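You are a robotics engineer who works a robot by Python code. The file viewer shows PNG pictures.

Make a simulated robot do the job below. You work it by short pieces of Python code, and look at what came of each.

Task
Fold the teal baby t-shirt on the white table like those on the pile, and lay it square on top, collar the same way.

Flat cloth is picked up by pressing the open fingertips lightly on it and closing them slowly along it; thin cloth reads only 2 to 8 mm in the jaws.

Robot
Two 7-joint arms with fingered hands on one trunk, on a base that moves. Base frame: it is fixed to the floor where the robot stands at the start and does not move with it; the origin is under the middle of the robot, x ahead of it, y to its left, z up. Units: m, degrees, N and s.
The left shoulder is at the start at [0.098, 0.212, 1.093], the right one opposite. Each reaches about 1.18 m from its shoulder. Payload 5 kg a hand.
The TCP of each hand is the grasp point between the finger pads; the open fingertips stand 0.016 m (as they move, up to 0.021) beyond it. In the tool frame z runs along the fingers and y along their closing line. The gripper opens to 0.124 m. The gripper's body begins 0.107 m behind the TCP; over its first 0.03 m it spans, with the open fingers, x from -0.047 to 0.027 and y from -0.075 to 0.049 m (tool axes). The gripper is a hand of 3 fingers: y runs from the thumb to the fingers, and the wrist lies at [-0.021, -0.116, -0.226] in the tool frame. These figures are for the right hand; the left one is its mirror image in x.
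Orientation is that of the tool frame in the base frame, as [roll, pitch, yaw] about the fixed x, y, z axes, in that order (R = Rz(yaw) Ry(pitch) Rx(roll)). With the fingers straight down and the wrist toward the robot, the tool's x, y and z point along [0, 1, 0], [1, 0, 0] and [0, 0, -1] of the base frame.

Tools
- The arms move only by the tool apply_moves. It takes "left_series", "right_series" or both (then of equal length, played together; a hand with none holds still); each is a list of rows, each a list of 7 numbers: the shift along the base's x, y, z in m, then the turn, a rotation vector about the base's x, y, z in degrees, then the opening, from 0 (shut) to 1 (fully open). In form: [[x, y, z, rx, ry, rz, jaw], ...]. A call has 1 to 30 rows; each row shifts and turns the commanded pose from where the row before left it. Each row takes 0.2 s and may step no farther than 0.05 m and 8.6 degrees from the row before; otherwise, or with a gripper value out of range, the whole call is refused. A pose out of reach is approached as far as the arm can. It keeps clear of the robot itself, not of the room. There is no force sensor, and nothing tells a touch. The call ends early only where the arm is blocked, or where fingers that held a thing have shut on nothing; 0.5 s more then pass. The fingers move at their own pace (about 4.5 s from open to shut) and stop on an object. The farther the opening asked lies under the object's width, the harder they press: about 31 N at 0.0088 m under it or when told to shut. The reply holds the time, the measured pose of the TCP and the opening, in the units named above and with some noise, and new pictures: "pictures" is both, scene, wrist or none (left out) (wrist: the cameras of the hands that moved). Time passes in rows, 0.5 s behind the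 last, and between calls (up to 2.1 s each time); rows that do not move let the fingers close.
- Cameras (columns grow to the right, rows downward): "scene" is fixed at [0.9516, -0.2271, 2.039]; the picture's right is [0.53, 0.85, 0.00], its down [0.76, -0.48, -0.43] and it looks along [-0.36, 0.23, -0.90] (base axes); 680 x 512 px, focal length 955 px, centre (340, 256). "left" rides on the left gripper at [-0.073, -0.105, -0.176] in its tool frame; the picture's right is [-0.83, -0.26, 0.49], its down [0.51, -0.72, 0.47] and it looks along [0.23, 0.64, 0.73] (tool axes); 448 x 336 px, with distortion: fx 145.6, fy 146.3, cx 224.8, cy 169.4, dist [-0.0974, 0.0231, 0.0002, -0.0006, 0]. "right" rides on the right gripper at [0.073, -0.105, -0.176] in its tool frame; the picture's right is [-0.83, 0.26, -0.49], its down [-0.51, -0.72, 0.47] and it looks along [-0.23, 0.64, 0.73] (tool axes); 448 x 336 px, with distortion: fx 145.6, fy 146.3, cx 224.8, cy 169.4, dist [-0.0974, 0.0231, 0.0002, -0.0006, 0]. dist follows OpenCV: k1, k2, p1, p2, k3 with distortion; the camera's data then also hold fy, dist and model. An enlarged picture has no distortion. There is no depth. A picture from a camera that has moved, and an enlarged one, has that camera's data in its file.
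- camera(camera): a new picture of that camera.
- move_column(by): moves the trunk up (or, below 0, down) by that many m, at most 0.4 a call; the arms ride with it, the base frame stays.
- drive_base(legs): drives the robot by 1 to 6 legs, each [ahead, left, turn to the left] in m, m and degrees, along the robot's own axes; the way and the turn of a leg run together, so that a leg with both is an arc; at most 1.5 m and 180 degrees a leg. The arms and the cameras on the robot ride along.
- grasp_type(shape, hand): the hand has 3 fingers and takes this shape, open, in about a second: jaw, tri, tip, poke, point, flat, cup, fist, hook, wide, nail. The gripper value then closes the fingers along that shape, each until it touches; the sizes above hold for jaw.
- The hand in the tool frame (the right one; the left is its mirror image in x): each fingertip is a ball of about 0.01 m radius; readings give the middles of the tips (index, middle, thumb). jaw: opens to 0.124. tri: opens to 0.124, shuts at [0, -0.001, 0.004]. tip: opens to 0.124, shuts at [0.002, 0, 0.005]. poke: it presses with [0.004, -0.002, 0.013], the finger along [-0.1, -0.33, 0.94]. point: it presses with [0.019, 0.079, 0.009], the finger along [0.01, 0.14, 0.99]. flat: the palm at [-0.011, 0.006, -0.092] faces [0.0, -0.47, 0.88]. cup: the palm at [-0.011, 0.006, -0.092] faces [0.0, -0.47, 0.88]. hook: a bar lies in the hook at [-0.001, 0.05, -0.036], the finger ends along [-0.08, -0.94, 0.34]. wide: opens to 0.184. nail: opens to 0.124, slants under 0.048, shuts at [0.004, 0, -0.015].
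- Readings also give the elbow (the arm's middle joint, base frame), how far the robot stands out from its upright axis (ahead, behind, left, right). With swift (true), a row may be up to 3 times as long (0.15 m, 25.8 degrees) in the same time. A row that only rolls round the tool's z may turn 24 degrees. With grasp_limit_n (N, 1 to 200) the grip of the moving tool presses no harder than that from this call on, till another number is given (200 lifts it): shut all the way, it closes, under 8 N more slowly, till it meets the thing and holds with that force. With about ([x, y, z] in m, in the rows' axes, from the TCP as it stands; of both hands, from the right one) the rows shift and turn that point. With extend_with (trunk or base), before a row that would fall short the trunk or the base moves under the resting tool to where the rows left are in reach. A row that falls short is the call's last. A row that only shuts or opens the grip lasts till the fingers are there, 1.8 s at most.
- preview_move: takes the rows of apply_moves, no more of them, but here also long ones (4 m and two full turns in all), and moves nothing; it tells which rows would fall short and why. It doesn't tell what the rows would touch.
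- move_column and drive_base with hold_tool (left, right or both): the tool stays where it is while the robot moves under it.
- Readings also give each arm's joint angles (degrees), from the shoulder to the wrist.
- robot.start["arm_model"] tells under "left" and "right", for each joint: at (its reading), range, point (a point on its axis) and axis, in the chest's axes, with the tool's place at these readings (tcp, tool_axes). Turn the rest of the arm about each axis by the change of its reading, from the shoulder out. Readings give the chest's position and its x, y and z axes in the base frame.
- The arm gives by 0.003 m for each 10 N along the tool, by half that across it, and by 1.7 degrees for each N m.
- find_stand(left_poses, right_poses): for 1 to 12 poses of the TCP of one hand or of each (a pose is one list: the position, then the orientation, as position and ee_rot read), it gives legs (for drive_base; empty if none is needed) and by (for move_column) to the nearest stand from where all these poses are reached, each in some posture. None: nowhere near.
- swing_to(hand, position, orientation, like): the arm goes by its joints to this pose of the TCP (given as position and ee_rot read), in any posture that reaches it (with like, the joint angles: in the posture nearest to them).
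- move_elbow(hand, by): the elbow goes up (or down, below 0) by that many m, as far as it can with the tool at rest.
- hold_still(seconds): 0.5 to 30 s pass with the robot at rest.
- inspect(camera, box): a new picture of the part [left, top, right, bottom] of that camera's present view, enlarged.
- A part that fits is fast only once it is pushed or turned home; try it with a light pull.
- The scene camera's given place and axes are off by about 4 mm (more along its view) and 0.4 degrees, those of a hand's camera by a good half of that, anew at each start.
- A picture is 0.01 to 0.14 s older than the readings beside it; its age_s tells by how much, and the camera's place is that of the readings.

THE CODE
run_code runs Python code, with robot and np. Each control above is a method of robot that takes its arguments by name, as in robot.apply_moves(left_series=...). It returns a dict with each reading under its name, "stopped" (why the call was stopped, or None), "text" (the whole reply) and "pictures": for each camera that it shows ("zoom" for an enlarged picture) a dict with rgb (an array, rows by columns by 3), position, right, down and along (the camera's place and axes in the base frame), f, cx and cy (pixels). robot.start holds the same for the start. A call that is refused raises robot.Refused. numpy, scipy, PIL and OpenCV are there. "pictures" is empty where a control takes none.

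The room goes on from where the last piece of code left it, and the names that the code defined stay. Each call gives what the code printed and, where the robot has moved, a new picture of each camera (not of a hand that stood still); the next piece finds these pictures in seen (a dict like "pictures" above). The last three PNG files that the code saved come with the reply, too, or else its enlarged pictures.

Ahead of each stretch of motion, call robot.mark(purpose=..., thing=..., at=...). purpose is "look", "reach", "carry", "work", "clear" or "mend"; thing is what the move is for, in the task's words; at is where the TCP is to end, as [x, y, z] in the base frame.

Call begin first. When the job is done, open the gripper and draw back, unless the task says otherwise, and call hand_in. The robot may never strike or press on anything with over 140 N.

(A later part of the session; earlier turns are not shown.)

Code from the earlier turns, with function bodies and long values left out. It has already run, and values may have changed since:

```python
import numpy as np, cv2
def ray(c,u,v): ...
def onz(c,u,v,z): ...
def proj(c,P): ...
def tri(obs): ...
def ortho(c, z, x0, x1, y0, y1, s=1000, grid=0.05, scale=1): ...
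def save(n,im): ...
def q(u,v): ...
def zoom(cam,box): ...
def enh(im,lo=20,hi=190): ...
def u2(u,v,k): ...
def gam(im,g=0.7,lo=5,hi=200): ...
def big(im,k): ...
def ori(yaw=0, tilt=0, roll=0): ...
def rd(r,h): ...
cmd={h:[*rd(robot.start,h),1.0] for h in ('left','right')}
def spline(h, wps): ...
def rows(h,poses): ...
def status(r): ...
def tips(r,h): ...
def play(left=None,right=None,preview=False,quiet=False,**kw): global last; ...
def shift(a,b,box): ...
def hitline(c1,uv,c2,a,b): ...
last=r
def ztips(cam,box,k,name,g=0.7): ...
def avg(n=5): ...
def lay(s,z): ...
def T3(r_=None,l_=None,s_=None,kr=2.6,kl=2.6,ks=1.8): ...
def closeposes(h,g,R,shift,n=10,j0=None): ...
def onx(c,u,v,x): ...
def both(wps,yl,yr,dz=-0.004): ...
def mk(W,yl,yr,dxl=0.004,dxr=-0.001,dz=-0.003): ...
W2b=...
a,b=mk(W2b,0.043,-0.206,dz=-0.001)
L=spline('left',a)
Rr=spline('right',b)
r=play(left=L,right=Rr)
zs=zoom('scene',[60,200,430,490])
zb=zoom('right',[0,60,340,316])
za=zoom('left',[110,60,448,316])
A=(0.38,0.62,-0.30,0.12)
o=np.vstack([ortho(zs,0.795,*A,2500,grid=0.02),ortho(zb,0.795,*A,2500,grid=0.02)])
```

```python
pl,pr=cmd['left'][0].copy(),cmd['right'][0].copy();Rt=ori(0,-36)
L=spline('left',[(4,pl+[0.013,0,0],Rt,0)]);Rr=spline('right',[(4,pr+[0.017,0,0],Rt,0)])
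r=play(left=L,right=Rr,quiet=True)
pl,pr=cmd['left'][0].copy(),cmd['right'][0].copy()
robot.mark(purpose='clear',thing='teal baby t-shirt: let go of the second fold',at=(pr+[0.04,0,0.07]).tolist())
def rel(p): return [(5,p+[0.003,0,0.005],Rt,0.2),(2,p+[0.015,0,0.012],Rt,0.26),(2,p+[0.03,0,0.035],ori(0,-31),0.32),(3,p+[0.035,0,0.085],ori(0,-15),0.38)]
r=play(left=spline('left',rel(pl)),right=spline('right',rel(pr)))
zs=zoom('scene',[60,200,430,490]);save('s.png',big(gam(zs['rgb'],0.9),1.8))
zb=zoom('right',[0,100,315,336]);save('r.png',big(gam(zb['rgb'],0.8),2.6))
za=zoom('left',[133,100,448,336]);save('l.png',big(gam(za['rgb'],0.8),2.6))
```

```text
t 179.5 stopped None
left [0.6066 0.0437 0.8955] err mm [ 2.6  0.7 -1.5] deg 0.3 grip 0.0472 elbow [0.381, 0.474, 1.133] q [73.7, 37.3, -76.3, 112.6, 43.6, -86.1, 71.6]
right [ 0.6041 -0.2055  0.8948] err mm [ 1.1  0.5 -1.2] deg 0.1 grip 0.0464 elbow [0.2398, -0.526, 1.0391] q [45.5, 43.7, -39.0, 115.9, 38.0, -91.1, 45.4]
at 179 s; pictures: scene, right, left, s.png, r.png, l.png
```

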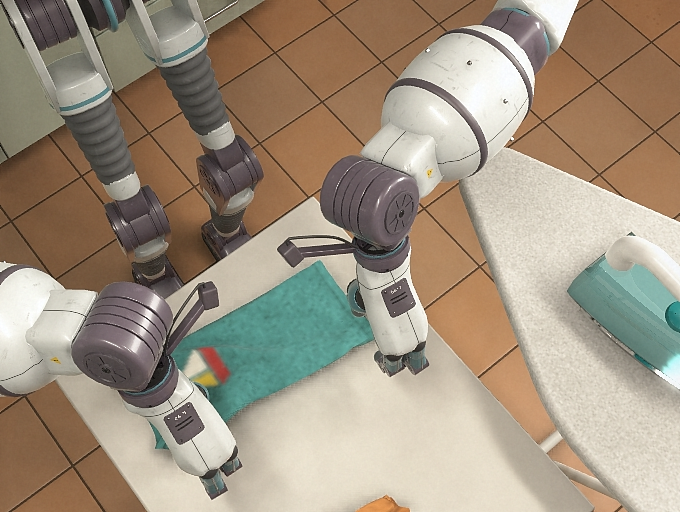

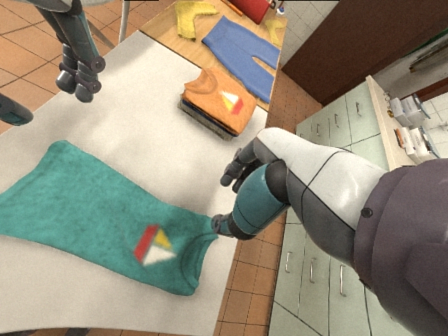

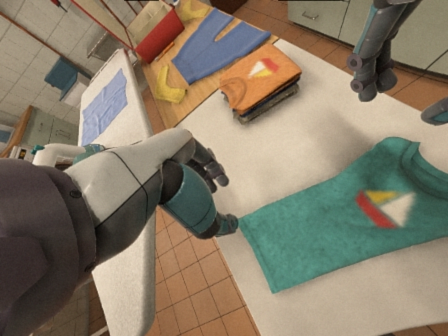

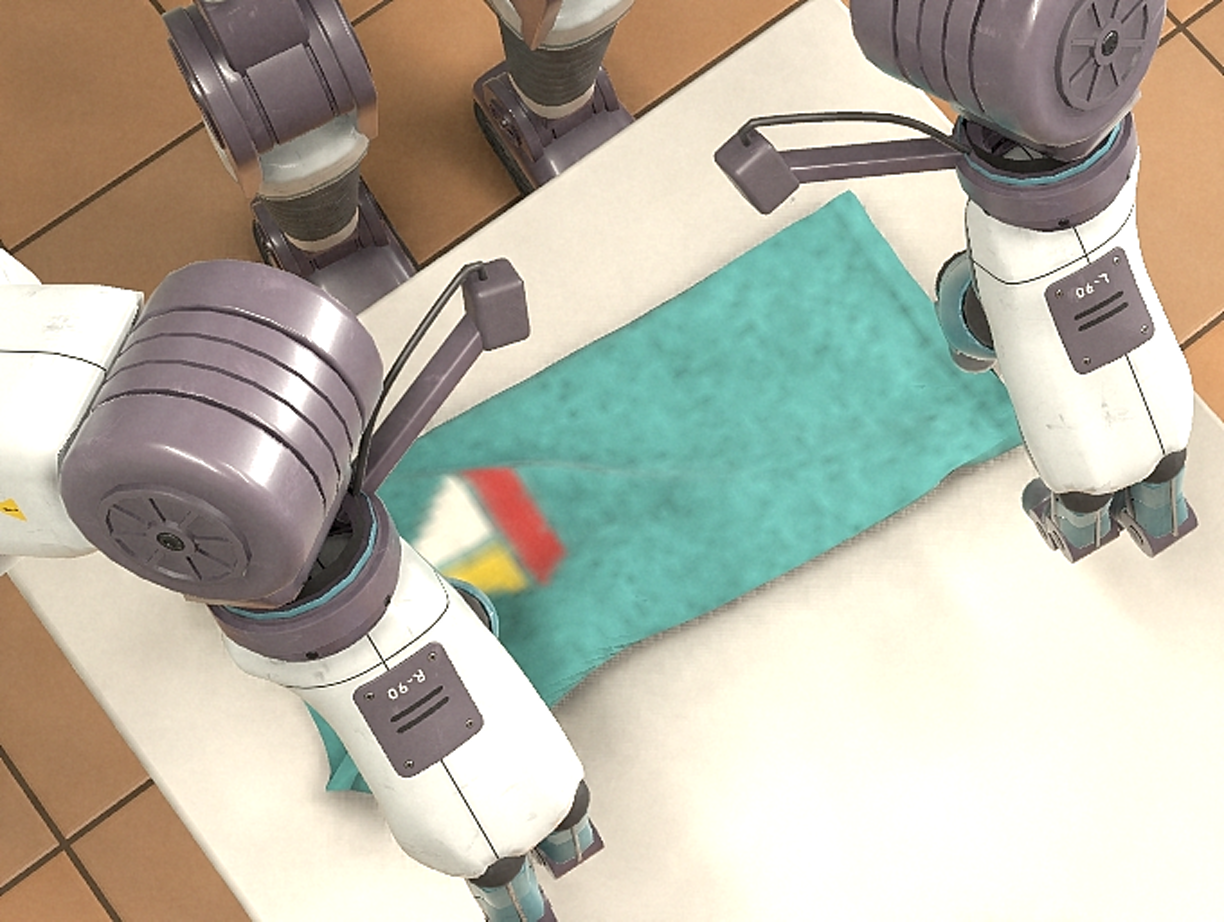

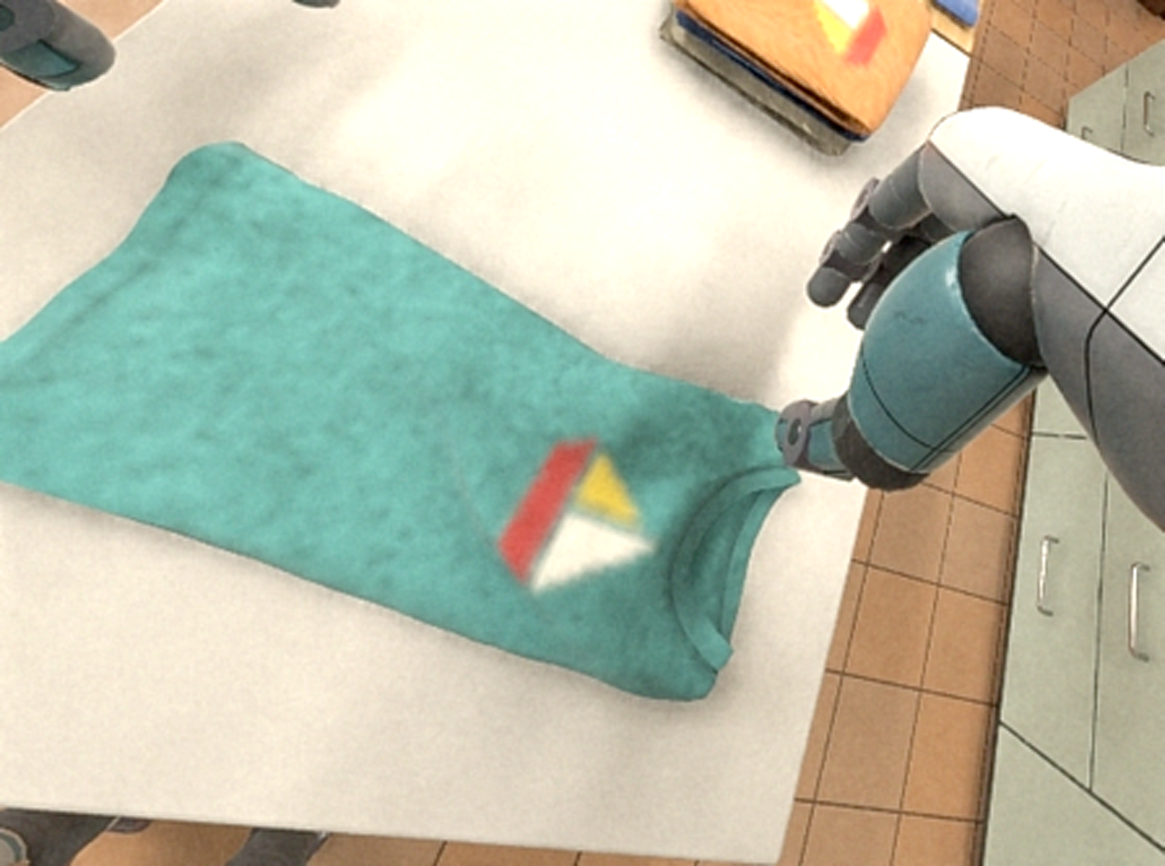

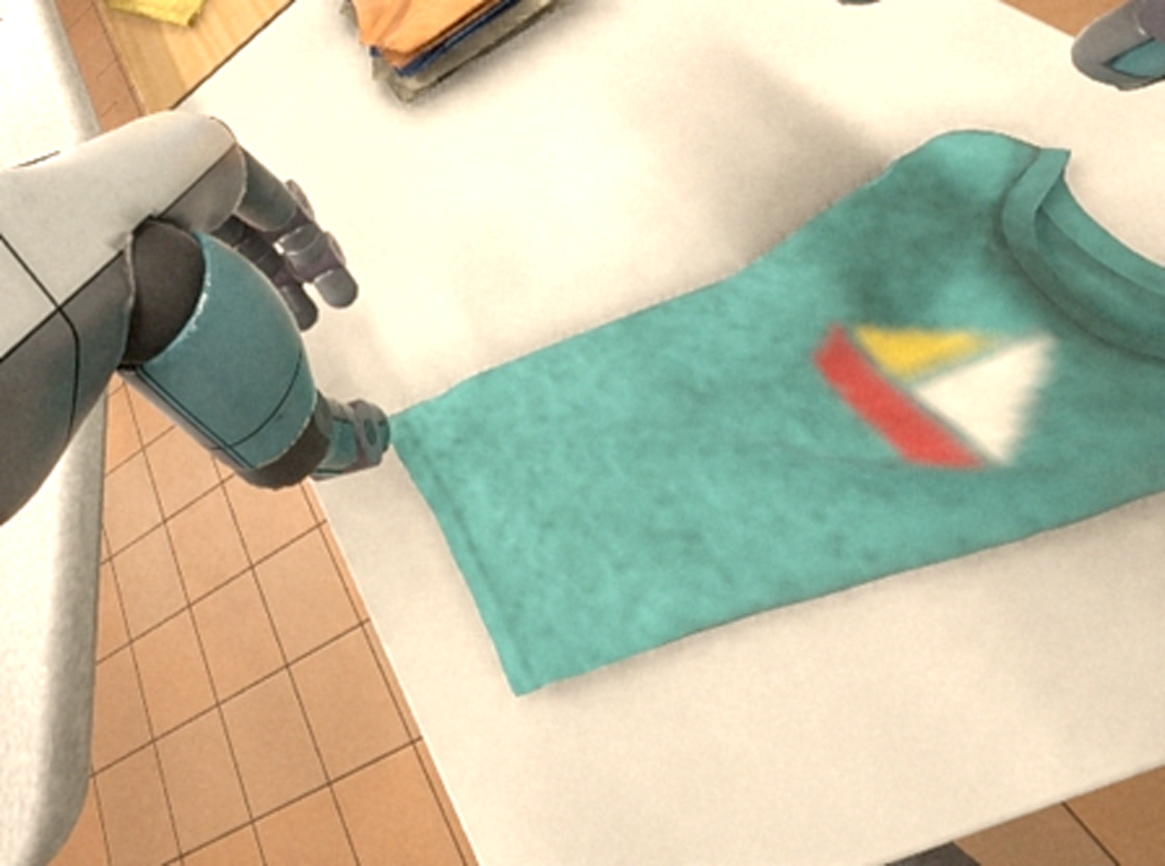

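```python
A=(0.40,0.62,-0.30,0.12)
save('o_s.png',np.vstack([ortho(zs,0.795,*A,2500,grid=0.02),ortho(zb,0.795,*A,2500,grid=0.02),ortho(za,0.795,*A,2500,grid=0.02)]))
print('hull far',T3((597,438),(838,322),(545,585)))
print('hull near',T3((528,585),(985,465),(463,470)))
print('mast top',T3((655,547),(1050,337),None))
print('collar far tip',T3((800,481),(1070,151),(329,789)))
print('near hem',T3(None,(519,694),(849,191)))
zp_r=zoom('right',[165,50,275,150]);zp_l=zoom('left',[205,35,320,135])
save('pr.png',np.hstack([big(zp_r['rgb'],1.8),big(zp_l['rgb'],1.8)]) if zp_r['rgb'].shape[0]==zp_l['rgb'].shape[0] else big(zp_r['rgb'],2))
B=(0.74,0.96,-0.25,0.01)
save('op.png',np.hstack([ortho(zp_r,0.832,*B,2500,grid=0.02),ortho(zp_l,0.832,*B,2500,grid=0.02)]))
```

```text
hull far (array([ 0.5334, -0.1446,  0.8114]), [0.0015, 0.0015, 0.0017])
hull near (array([ 0.4688, -0.1502,  0.8078]), [0.0002, 0.0015, 0.0013])
mast top (array([ 0.5012, -0.1932,  0.8147]), [0.0007, 0.0007])
collar far tip (array([ 0.5561, -0.2626,  0.7938]), [0.0027, 0.0021, 0.0014])
near hem (array([0.4555, 0.0526, 0.8328]), [0.002, 0.002])
at 179 s; pictures: o_s.png, pr.png, op.png
```

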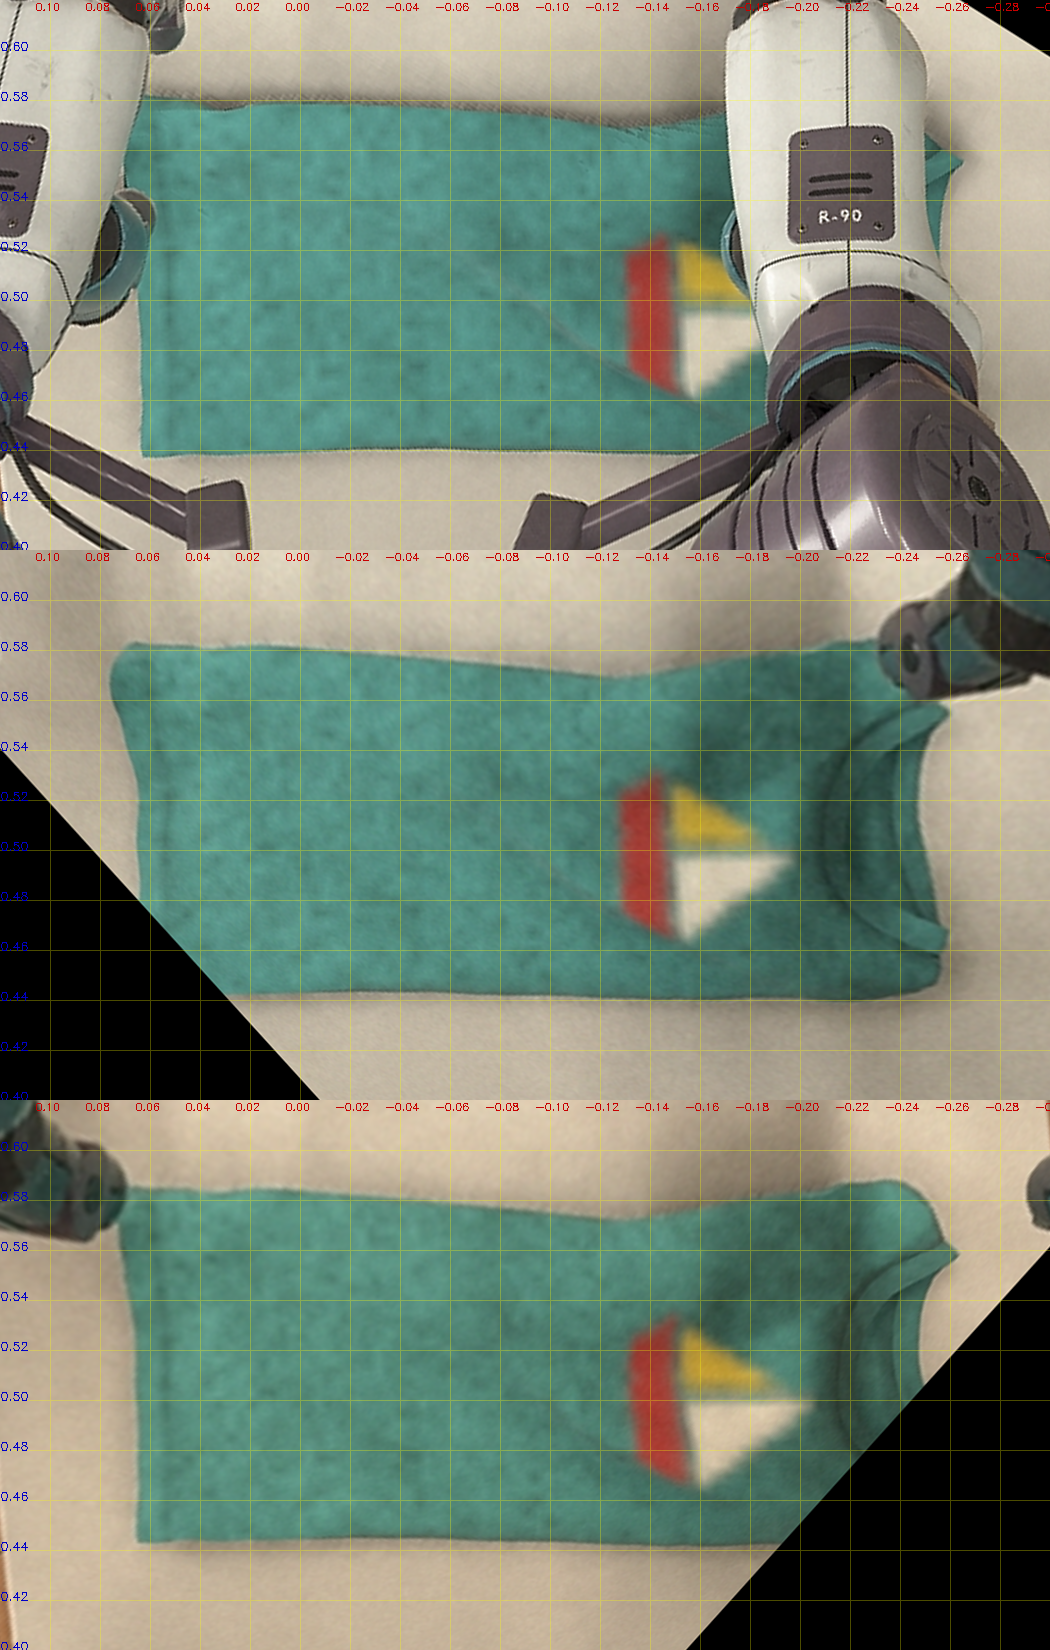

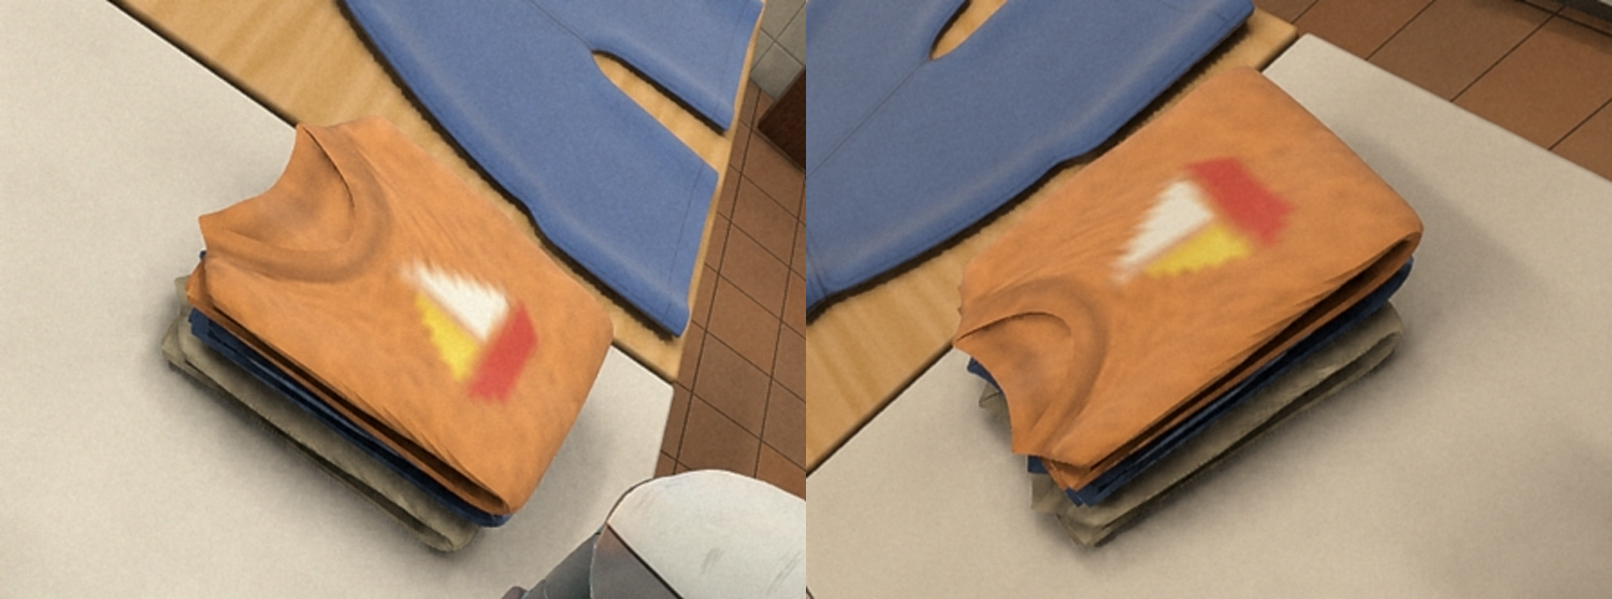

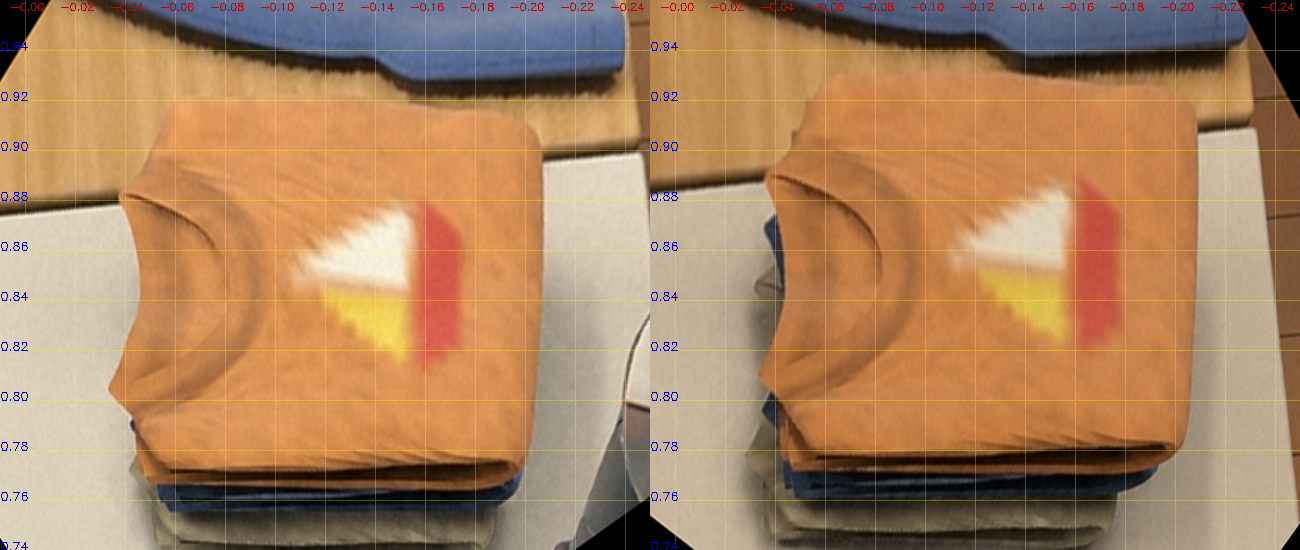

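```python
def pose(p,R): return list(map(float,p))+list(map(float,R.as_euler('xyz',degrees=True)))
g=np.array([0.509,-0.093,0.796])
wp=[(3,(0.56,-0.15,0.90),ori(-45,-5),0.42),(3,g+[0,0,0.06],ori(-90,4),0.42),(2,g,ori(-90,4),0.42),(3,(0.52,-0.15,1.03),ori(-90,4),0),(4,(0.62,-0.11,1.05),ori(-20,4),0),(4,(0.76,-0.07,1.05),ori(50,8),0),(3,(0.85,-0.05,1.03),ori(90,15),0),(3,(0.85,-0.13,0.95),ori(90,28),0),(3,(0.85,-0.195,0.865),ori(90,35),0)]
r=play(right=spline('right',wp),preview=True)
fs=robot.find_stand(right_poses=[pose(p,R) for n,p,R,j in wp[1:]]);print(fs['text'])
print(robot.start['arm_model']['right'])
print(last['text'])
```

```text
right rows 28 max step 0.114 23.0
right hand would fall short: row 10, 11, 12, 13, 28 (row 10: joint 2, 6 at its end (1 is at the shoulder); short by 0.049 m and 1.0 degrees; the last pose is in reach with the trunk moved by -0.15 m; with extend_with the robot looks for a place from which the rows are in reach)
right fingertips at the last pose, as now bent (base frame): [[0.843, -0.165, 0.879], [0.867, -0.165, 0.879], [0.852, -0.221, 0.842]]
legs: [[0.075, 0.0, 0.0]]
by: -0.2
{'at': [58.37, 117.18, -11.92, 131.47, 94.18, -52.45, 40.85], 'range': [[-66.0, 170.0], [-23.0, 147.0], [-147.0, 147.0], [2.0, 144.0], [-164.0, 164.0], [-115.0, 115.0], [-172.0, 172.0]], 'point': [[0.02, -0.128, 0.0], [0.02, -0.2117, 0.0], [-0.0358, -0.3394, 0.0344], [-0.142, -0.6407, 0.141], [-0.0293, -0.5936, 0.2206], [0.1987, -0.438, 0.3388], [0.2512, -0.4377, 0.3223]], 'axis': [[0.0, -1.0, 0.0], [-0.5244, 0.0, -0.8515], [-0.3889, -0.8896, 0.2395], [-0.6328, 0.4469, 0.6323], [0.7592, 0.5184, 0.3935], [0.1976, -0.7597, 0.6195], [0.9543, 0.0046, -0.2987]], 'slides': [False, False, False, False, False, False, False], 'tcp': [0.4241, -0.4152, 0.223], 'tool_axes': [[-0.0029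, 1.0, 0.0063], [0.8129, -0.0013, 0.5824], [0.5824, 0.0068, -0.8129]]}
time_s: 179.5
left_position: [0.6066, 0.0437, 0.8955]
left_ee_rot: [-164.9, 0.3, 90.1]
left_grip_width: 0.0472
left_shape: jaw
left_fingertips: [[-0.008, 0.0324, 0.0054], [0.0161, 0.0336, 0.0052], [0.0003, -0.0342, 0.0032]]
left_joint angles: [73.7, 37.3, -76.3, 112.6, 43.6, -86.1, 71.6]
left_elbow: [0.381, 0.474, 1.133]
right_position: [0.6041, -0.2055, 0.8948]
right_ee_rot: [-165.1, 0.1, 90.0]
right_grip_width: 0.0464
right_shape: jaw
right_fingertips: [[0.0078, 0.0324, 0.0053], [-0.0153, 0.0333, 0.0054], [-0.0004, -0.0335, 0.0022]]
right_joint angles: [45.5, 43.7, -39.0, 115.9, 38.0, -91.1, 45.4]
right_elbow: [0.2398, -0.526, 1.0391]
left joints allow a turn about the tool's z of: [230.0, -100.0]
right joints allow a turn about the tool's z of: [110.0, -220.0]
trunk travel left (down, up): [-0.522, 0.041]
robot x, y, heading: [0.0002, 0.0016, 0.1]
stands out: [0.7, 0.26, 0.56, 0.62]
chest position: [0.0177, 0.0001, 1.3441]
chest axes: [[0.9624, 0.0, -0.2717], [-0.0001, 1.0, -0.0002], [0.2717, 0.0002, 0.9624]]
at 179 s; pictures: scene
```

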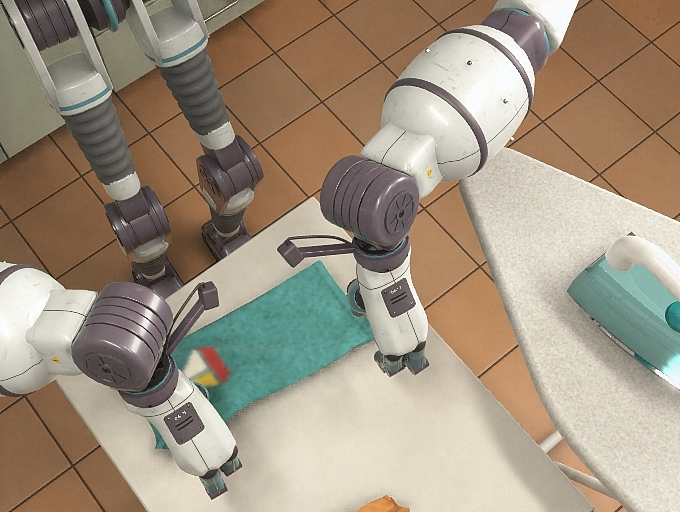

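```python
g=np.array([0.505,-0.093,0.796])
wp=[(3,(0.56,-0.15,0.90),ori(45,-5),0.42),(3,g+[0,0,0.06],ori(90,-1),0.42),(2,g,ori(90,-1),0.42),(3,(0.52,-0.15,1.03),ori(90,0),0),(4,(0.62,-0.11,1.05),ori(20,0),0),(4,(0.76,-0.07,1.05),ori(-50,-4),0),(3,(0.85,-0.05,1.03),ori(-90,-12),0),(3,(0.85,-0.13,0.95),ori(-90,-28),0),(3,(0.85,-0.195,0.865),ori(-90,-35),0)]
r=play(right=spline('right',wp),preview=True)
print({k:robot.start[k] for k in robot.start if 'chest' in k})
```

```text
right rows 28 max step 0.114 22.8
every row is in reach
right fingertips at the last pose, as now bent (base frame): [[0.859, -0.219, 0.841], [0.835, -0.219, 0.841], [0.85, -0.166, 0.881]]
{'chest position': [0.0814, -0.0, 1.105], 'chest axes': [[0.8109, 0.0, -0.5852], [-0.0001, 1.0, 0.0], [0.5852, 0.0, 0.8109]]}
at 179 s; pictures: scene
```

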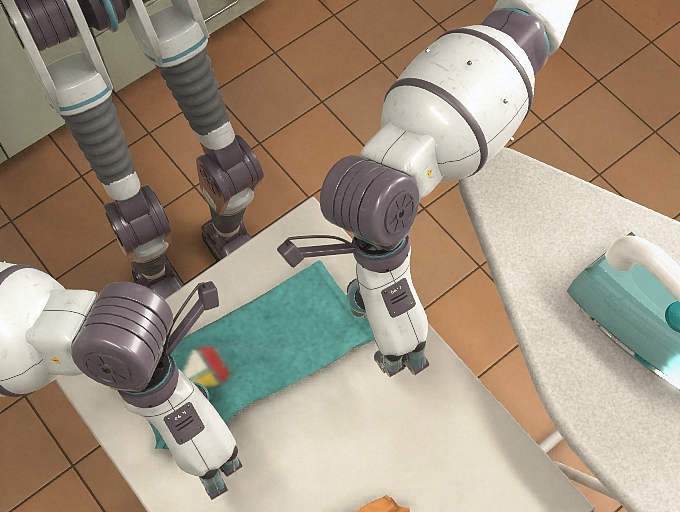

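```python
Rg=ori(90,0);g=np.array([0.505,-0.092,0.7958])
Rr=spline('right',[(7,(0.55,-0.145,0.885),ori(48,-7),0.40),(7,g+[0,0,0.04],Rg,0.40),(3,g+[0,0,0.007],Rg,0.40),(2,g,Rg,0.40)])
L=spline('left',[(12,(0.52,0.15,0.99),ori(0,-15),0.38)])
r=play(left=L,right=Rr,preview=True)
assert 'every row' in r['text']
robot.mark(purpose='reach',thing='teal baby t-shirt: middle of the strip',at=g.tolist())
r=play(left=L,right=Rr)
print(last['right_fingertips'] if 'right_fingertips' in last else '');print(tips(last,'right'))
zb=ztips('right',[40,90,360,330],2.6,'r.png',0.8)
za=ztips('left',[200,130,400,280],2.6,'l.png',0.8)
```

```text
left rows 19 max step 0.018 0.0
right rows 19 max step 0.015 8.3
every row is in reach
left fingertips at the last pose, as now bent (base frame): [[0.553, 0.142, 0.976], [0.554, 0.166, 0.976], [0.488, 0.15, 0.995]]
right fingertips at the last pose, as now bent (base frame): [[0.498, -0.059, 0.79], [0.522, -0.059, 0.79], [0.507, -0.126, 0.792]]
t 183.6 stopped None
left [0.5215 0.1503 0.9892] err mm [ 1.5  0.3 -0.8] deg 0.2 grip 0.0472 elbow [0.305, 0.5819, 1.195] q [75.2, 54.5, -70.4, 131.2, 52.4, -89.8, 71.5]
right [ 0.5052 -0.0923  0.7973] err mm [ 0.2 -0.3  1.5] deg 0.2 grip 0.0492 elbow [0.2249, -0.533, 1.037] q [44.2, 45.4, -52.7, 110.6, 74.5, -63.3, -45.0]
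[[0.0082, 0.0337, 0.0048], [-0.0162, 0.0339, 0.0047], [-0.0004, -0.0362, 0.0027]]
[[ 0.4971 -0.0586  0.7924]
 [ 0.5215 -0.0584  0.7926]
 [ 0.5055 -0.1285  0.7947]]
at 184 s; pictures: scene, right, left, r.png, l.png
```

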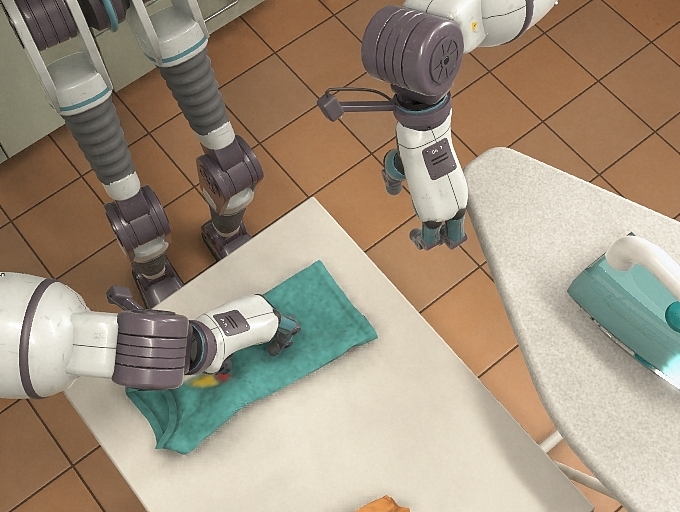

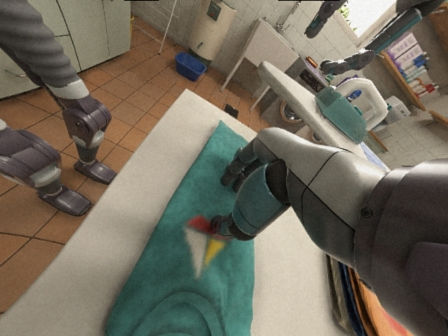

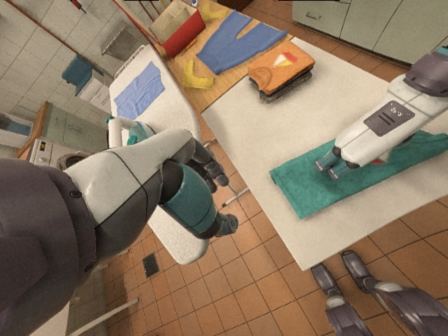

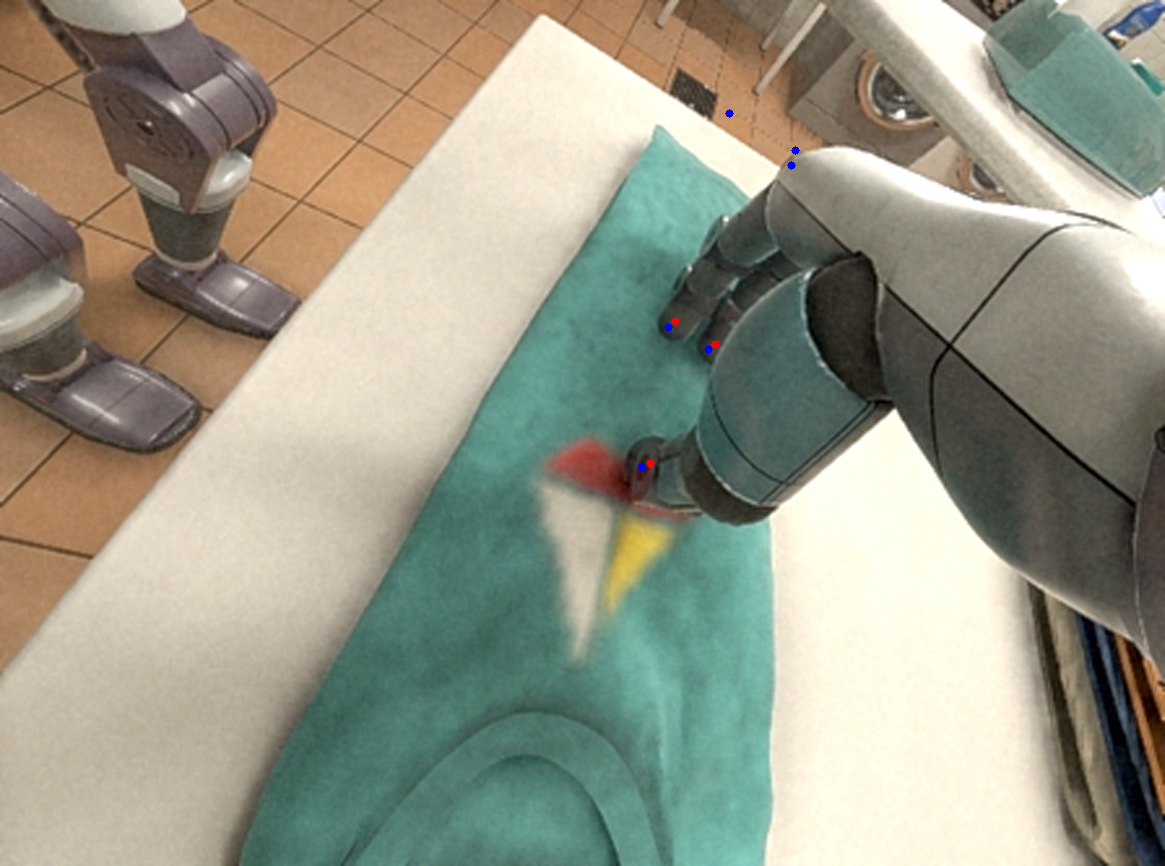

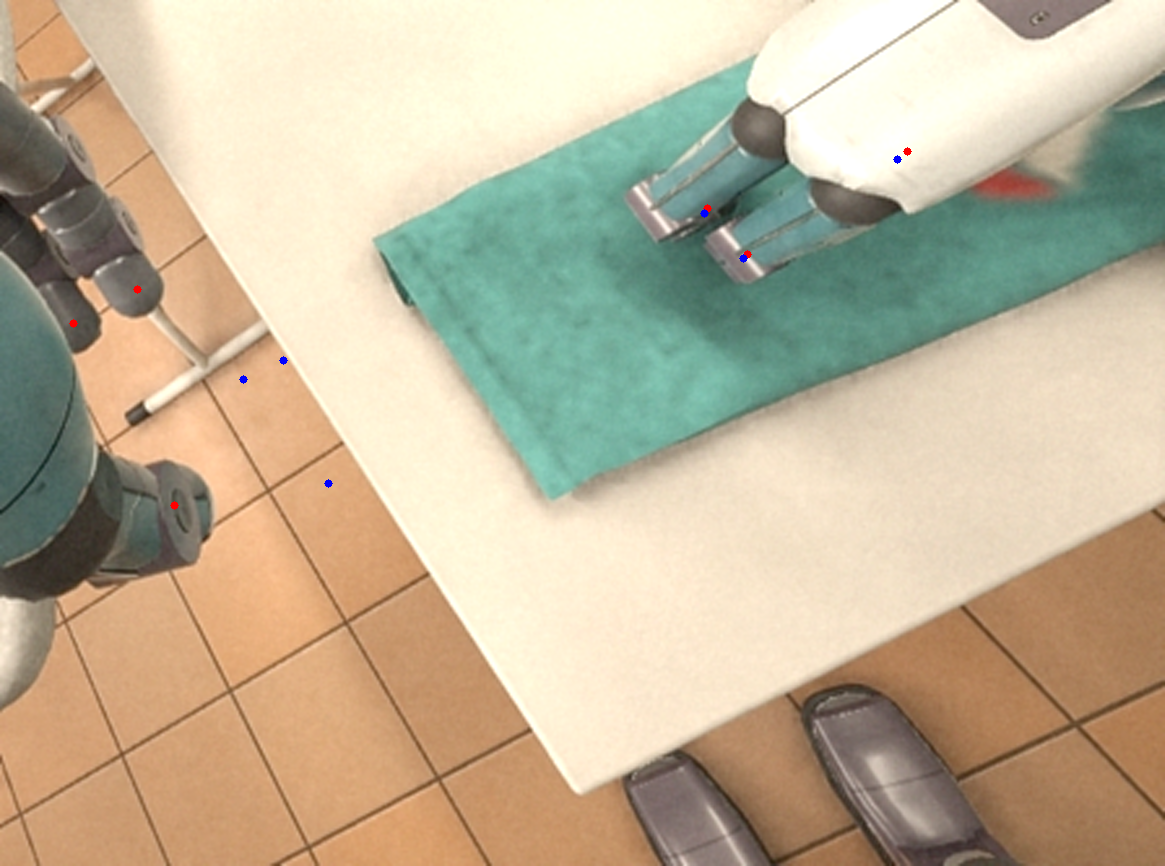

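```python
robot.mark(purpose='work',thing='teal baby t-shirt: pinch the half-fold line',at=(g+[0,-0.018,0]).tolist())
r=play(right=closeposes('right',g-[0,0,0.0005],Rg,-0.018,n=12),grasp_limit_n=10)
print(last['right_fingertips'])
zb=zoom('right',[80,100,340,330]);save('r.png',big(gam(zb['rgb'],0.8),2.6))
za=zoom('left',[260,115,448,255]);save('l.png',big(gam(za['rgb'],0.8),2.6))
zs=zoom('scene',[100,240,400,470]);save('s.png',big(gam(zs['rgb'],0.9),1.8))
```

```text
t 186.7 stopped None
left [0.5216 0.1505 0.9894] err mm [ 1.6  0.5 -0.6] deg 0.2 grip 0.0472 elbow [0.305, 0.5819, 1.195] q [75.2, 54.6, -70.3, 131.3, 52.5, -89.9, 71.5]
right [ 0.506  -0.1097  0.7959] err mm [1.  0.3 0.6] deg 0.2 grip 0.0156 elbow [0.2181, -0.543, 1.0429] q [43.6, 47.1, -52.0, 110.4, 76.2, -62.7, -47.0]
[[0.0083, 0.013, 0.0026], [-0.0154, 0.0152, 0.0029], [0.0007, -0.0096, 0.0014]]
at 187 s; pictures: scene, right, r.png, l.png, s.png
```

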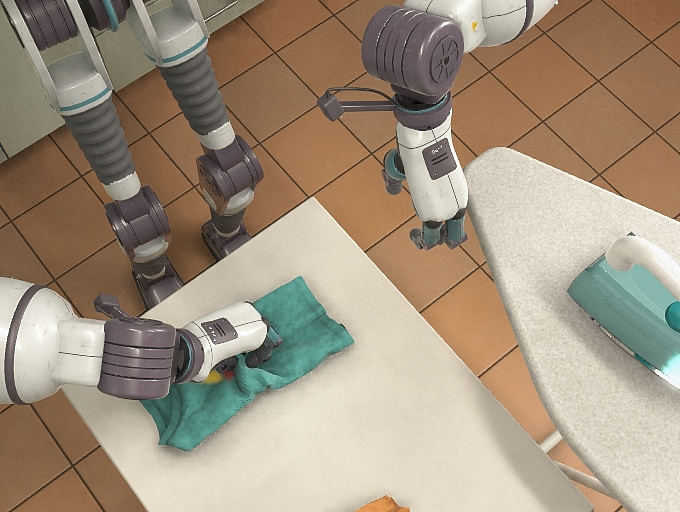

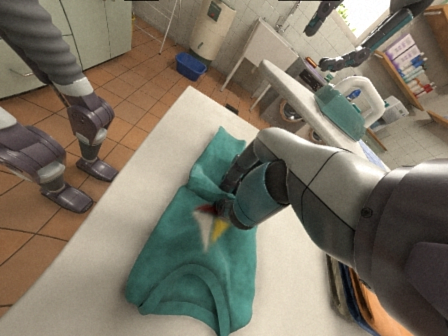

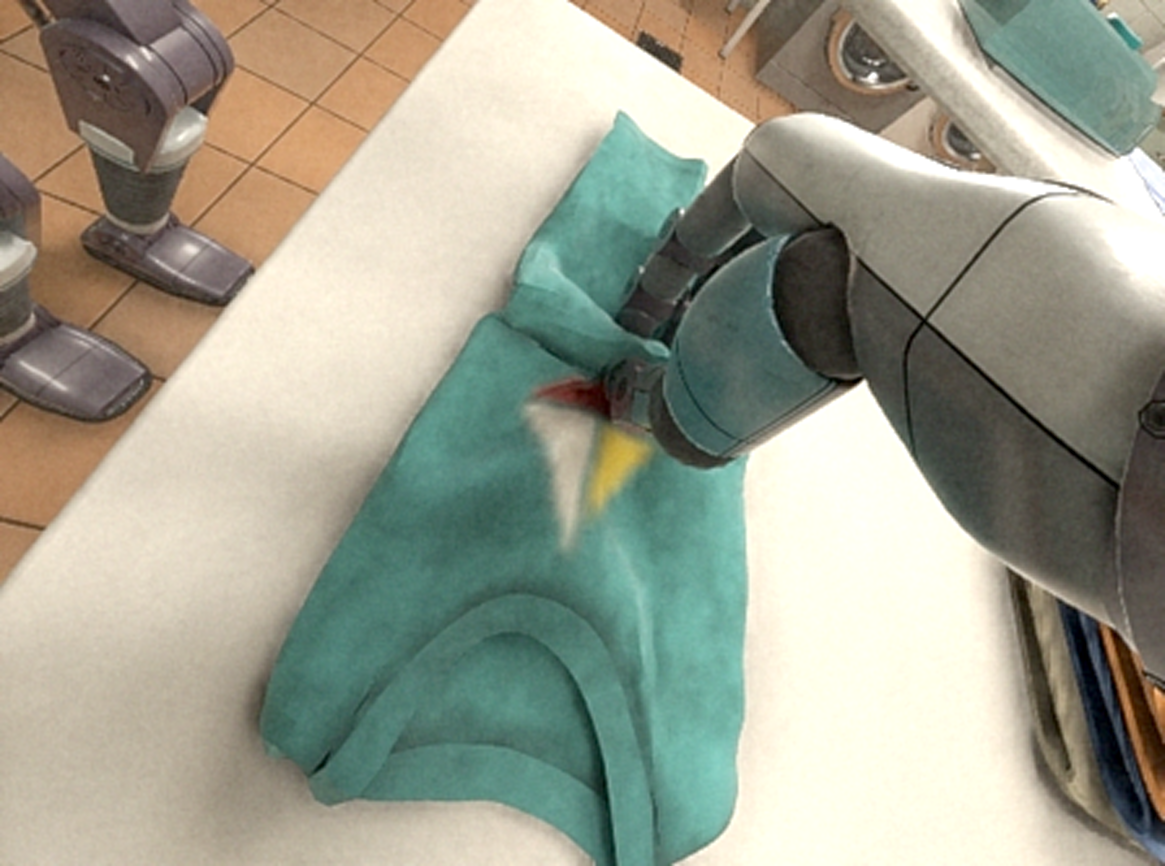

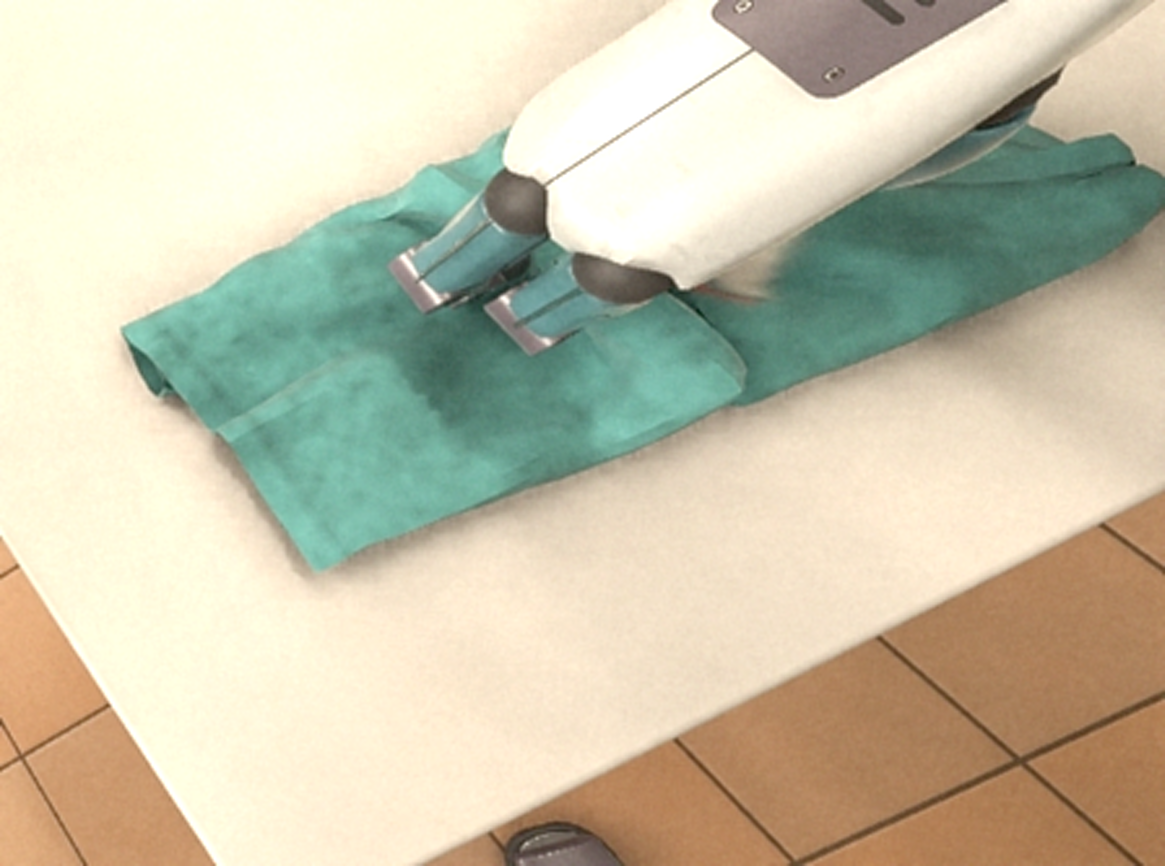

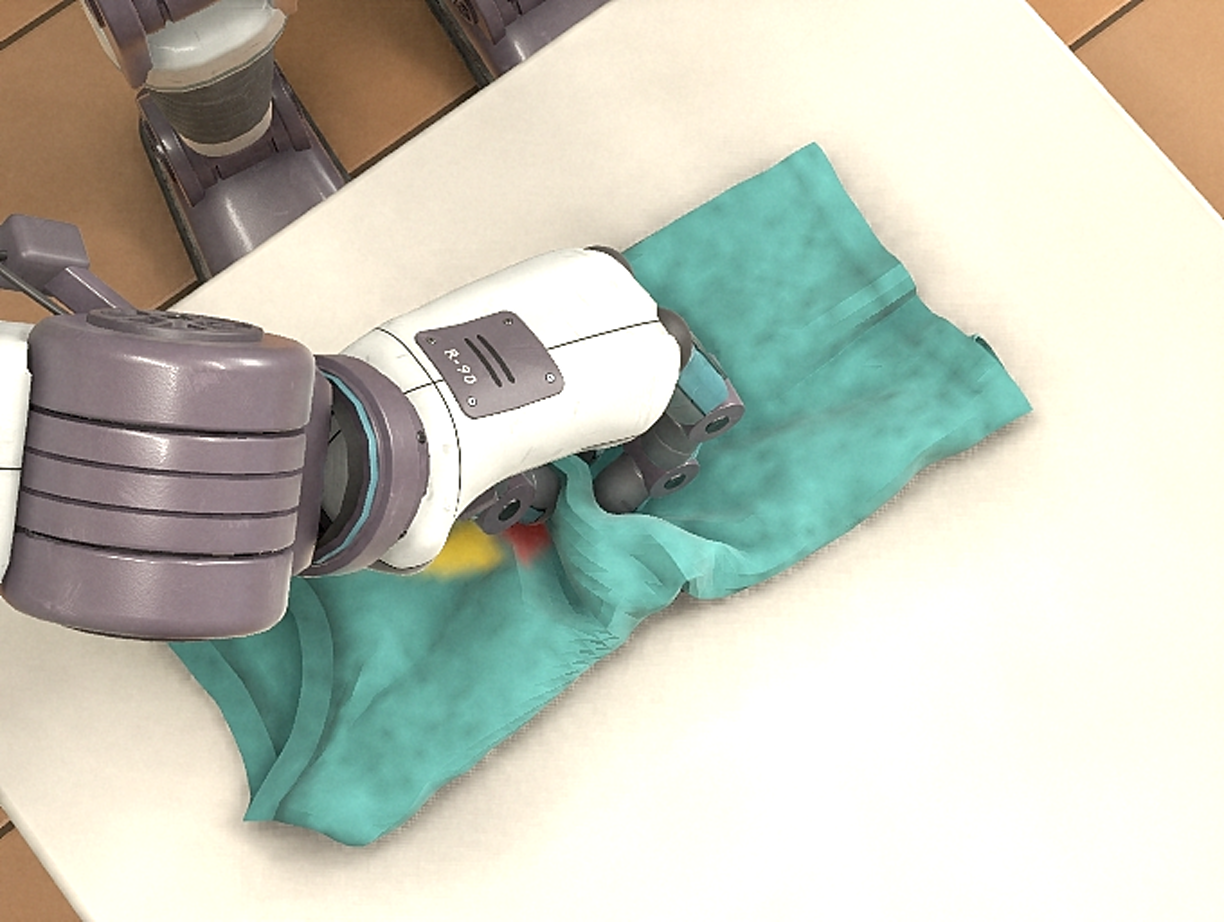

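```python
robot.mark(purpose='work',thing='teal baby t-shirt: fold it in half',at=[0.51,-0.12,1.01])
Rr=spline('right',[(4,(0.506,-0.116,0.84),Rg,0),(5,(0.507,-0.125,0.93),Rg,0),(5,(0.512,-0.12,1.01),Rg,0)])
r=play(right=Rr)
zb=zoom('right',[80,100,340,330]);save('r.png',big(gam(zb['rgb'],0.8),2.6))
za=zoom('left',[260,80,448,250]);save('l.png',big(gam(za['rgb'],0.8),2.6))
zs=zoom('scene',[100,220,400,450]);save('s.png',big(gam(zs['rgb'],0.9),1.8))
```

```text
t 189.9 stopped None
left [0.5219 0.1503 0.9893] err mm [ 1.9  0.3 -0.7] deg 0.3 grip 0.0472 elbow [0.3049, 0.582, 1.194] q [75.3, 54.6, -70.3, 131.3, 52.5, -89.9, 71.5]
right [ 0.5131 -0.1203  1.0086] err mm [ 1.1 -0.3 -1.4] deg 0.1 grip 0.0132 elbow [0.2669, -0.5689, 1.116] q [57.2, 51.3, -44.9, 122.2, 87.7, -76.2, -33.6]
at 191 s; pictures: scene, right, r.png, l.png, s.png
```

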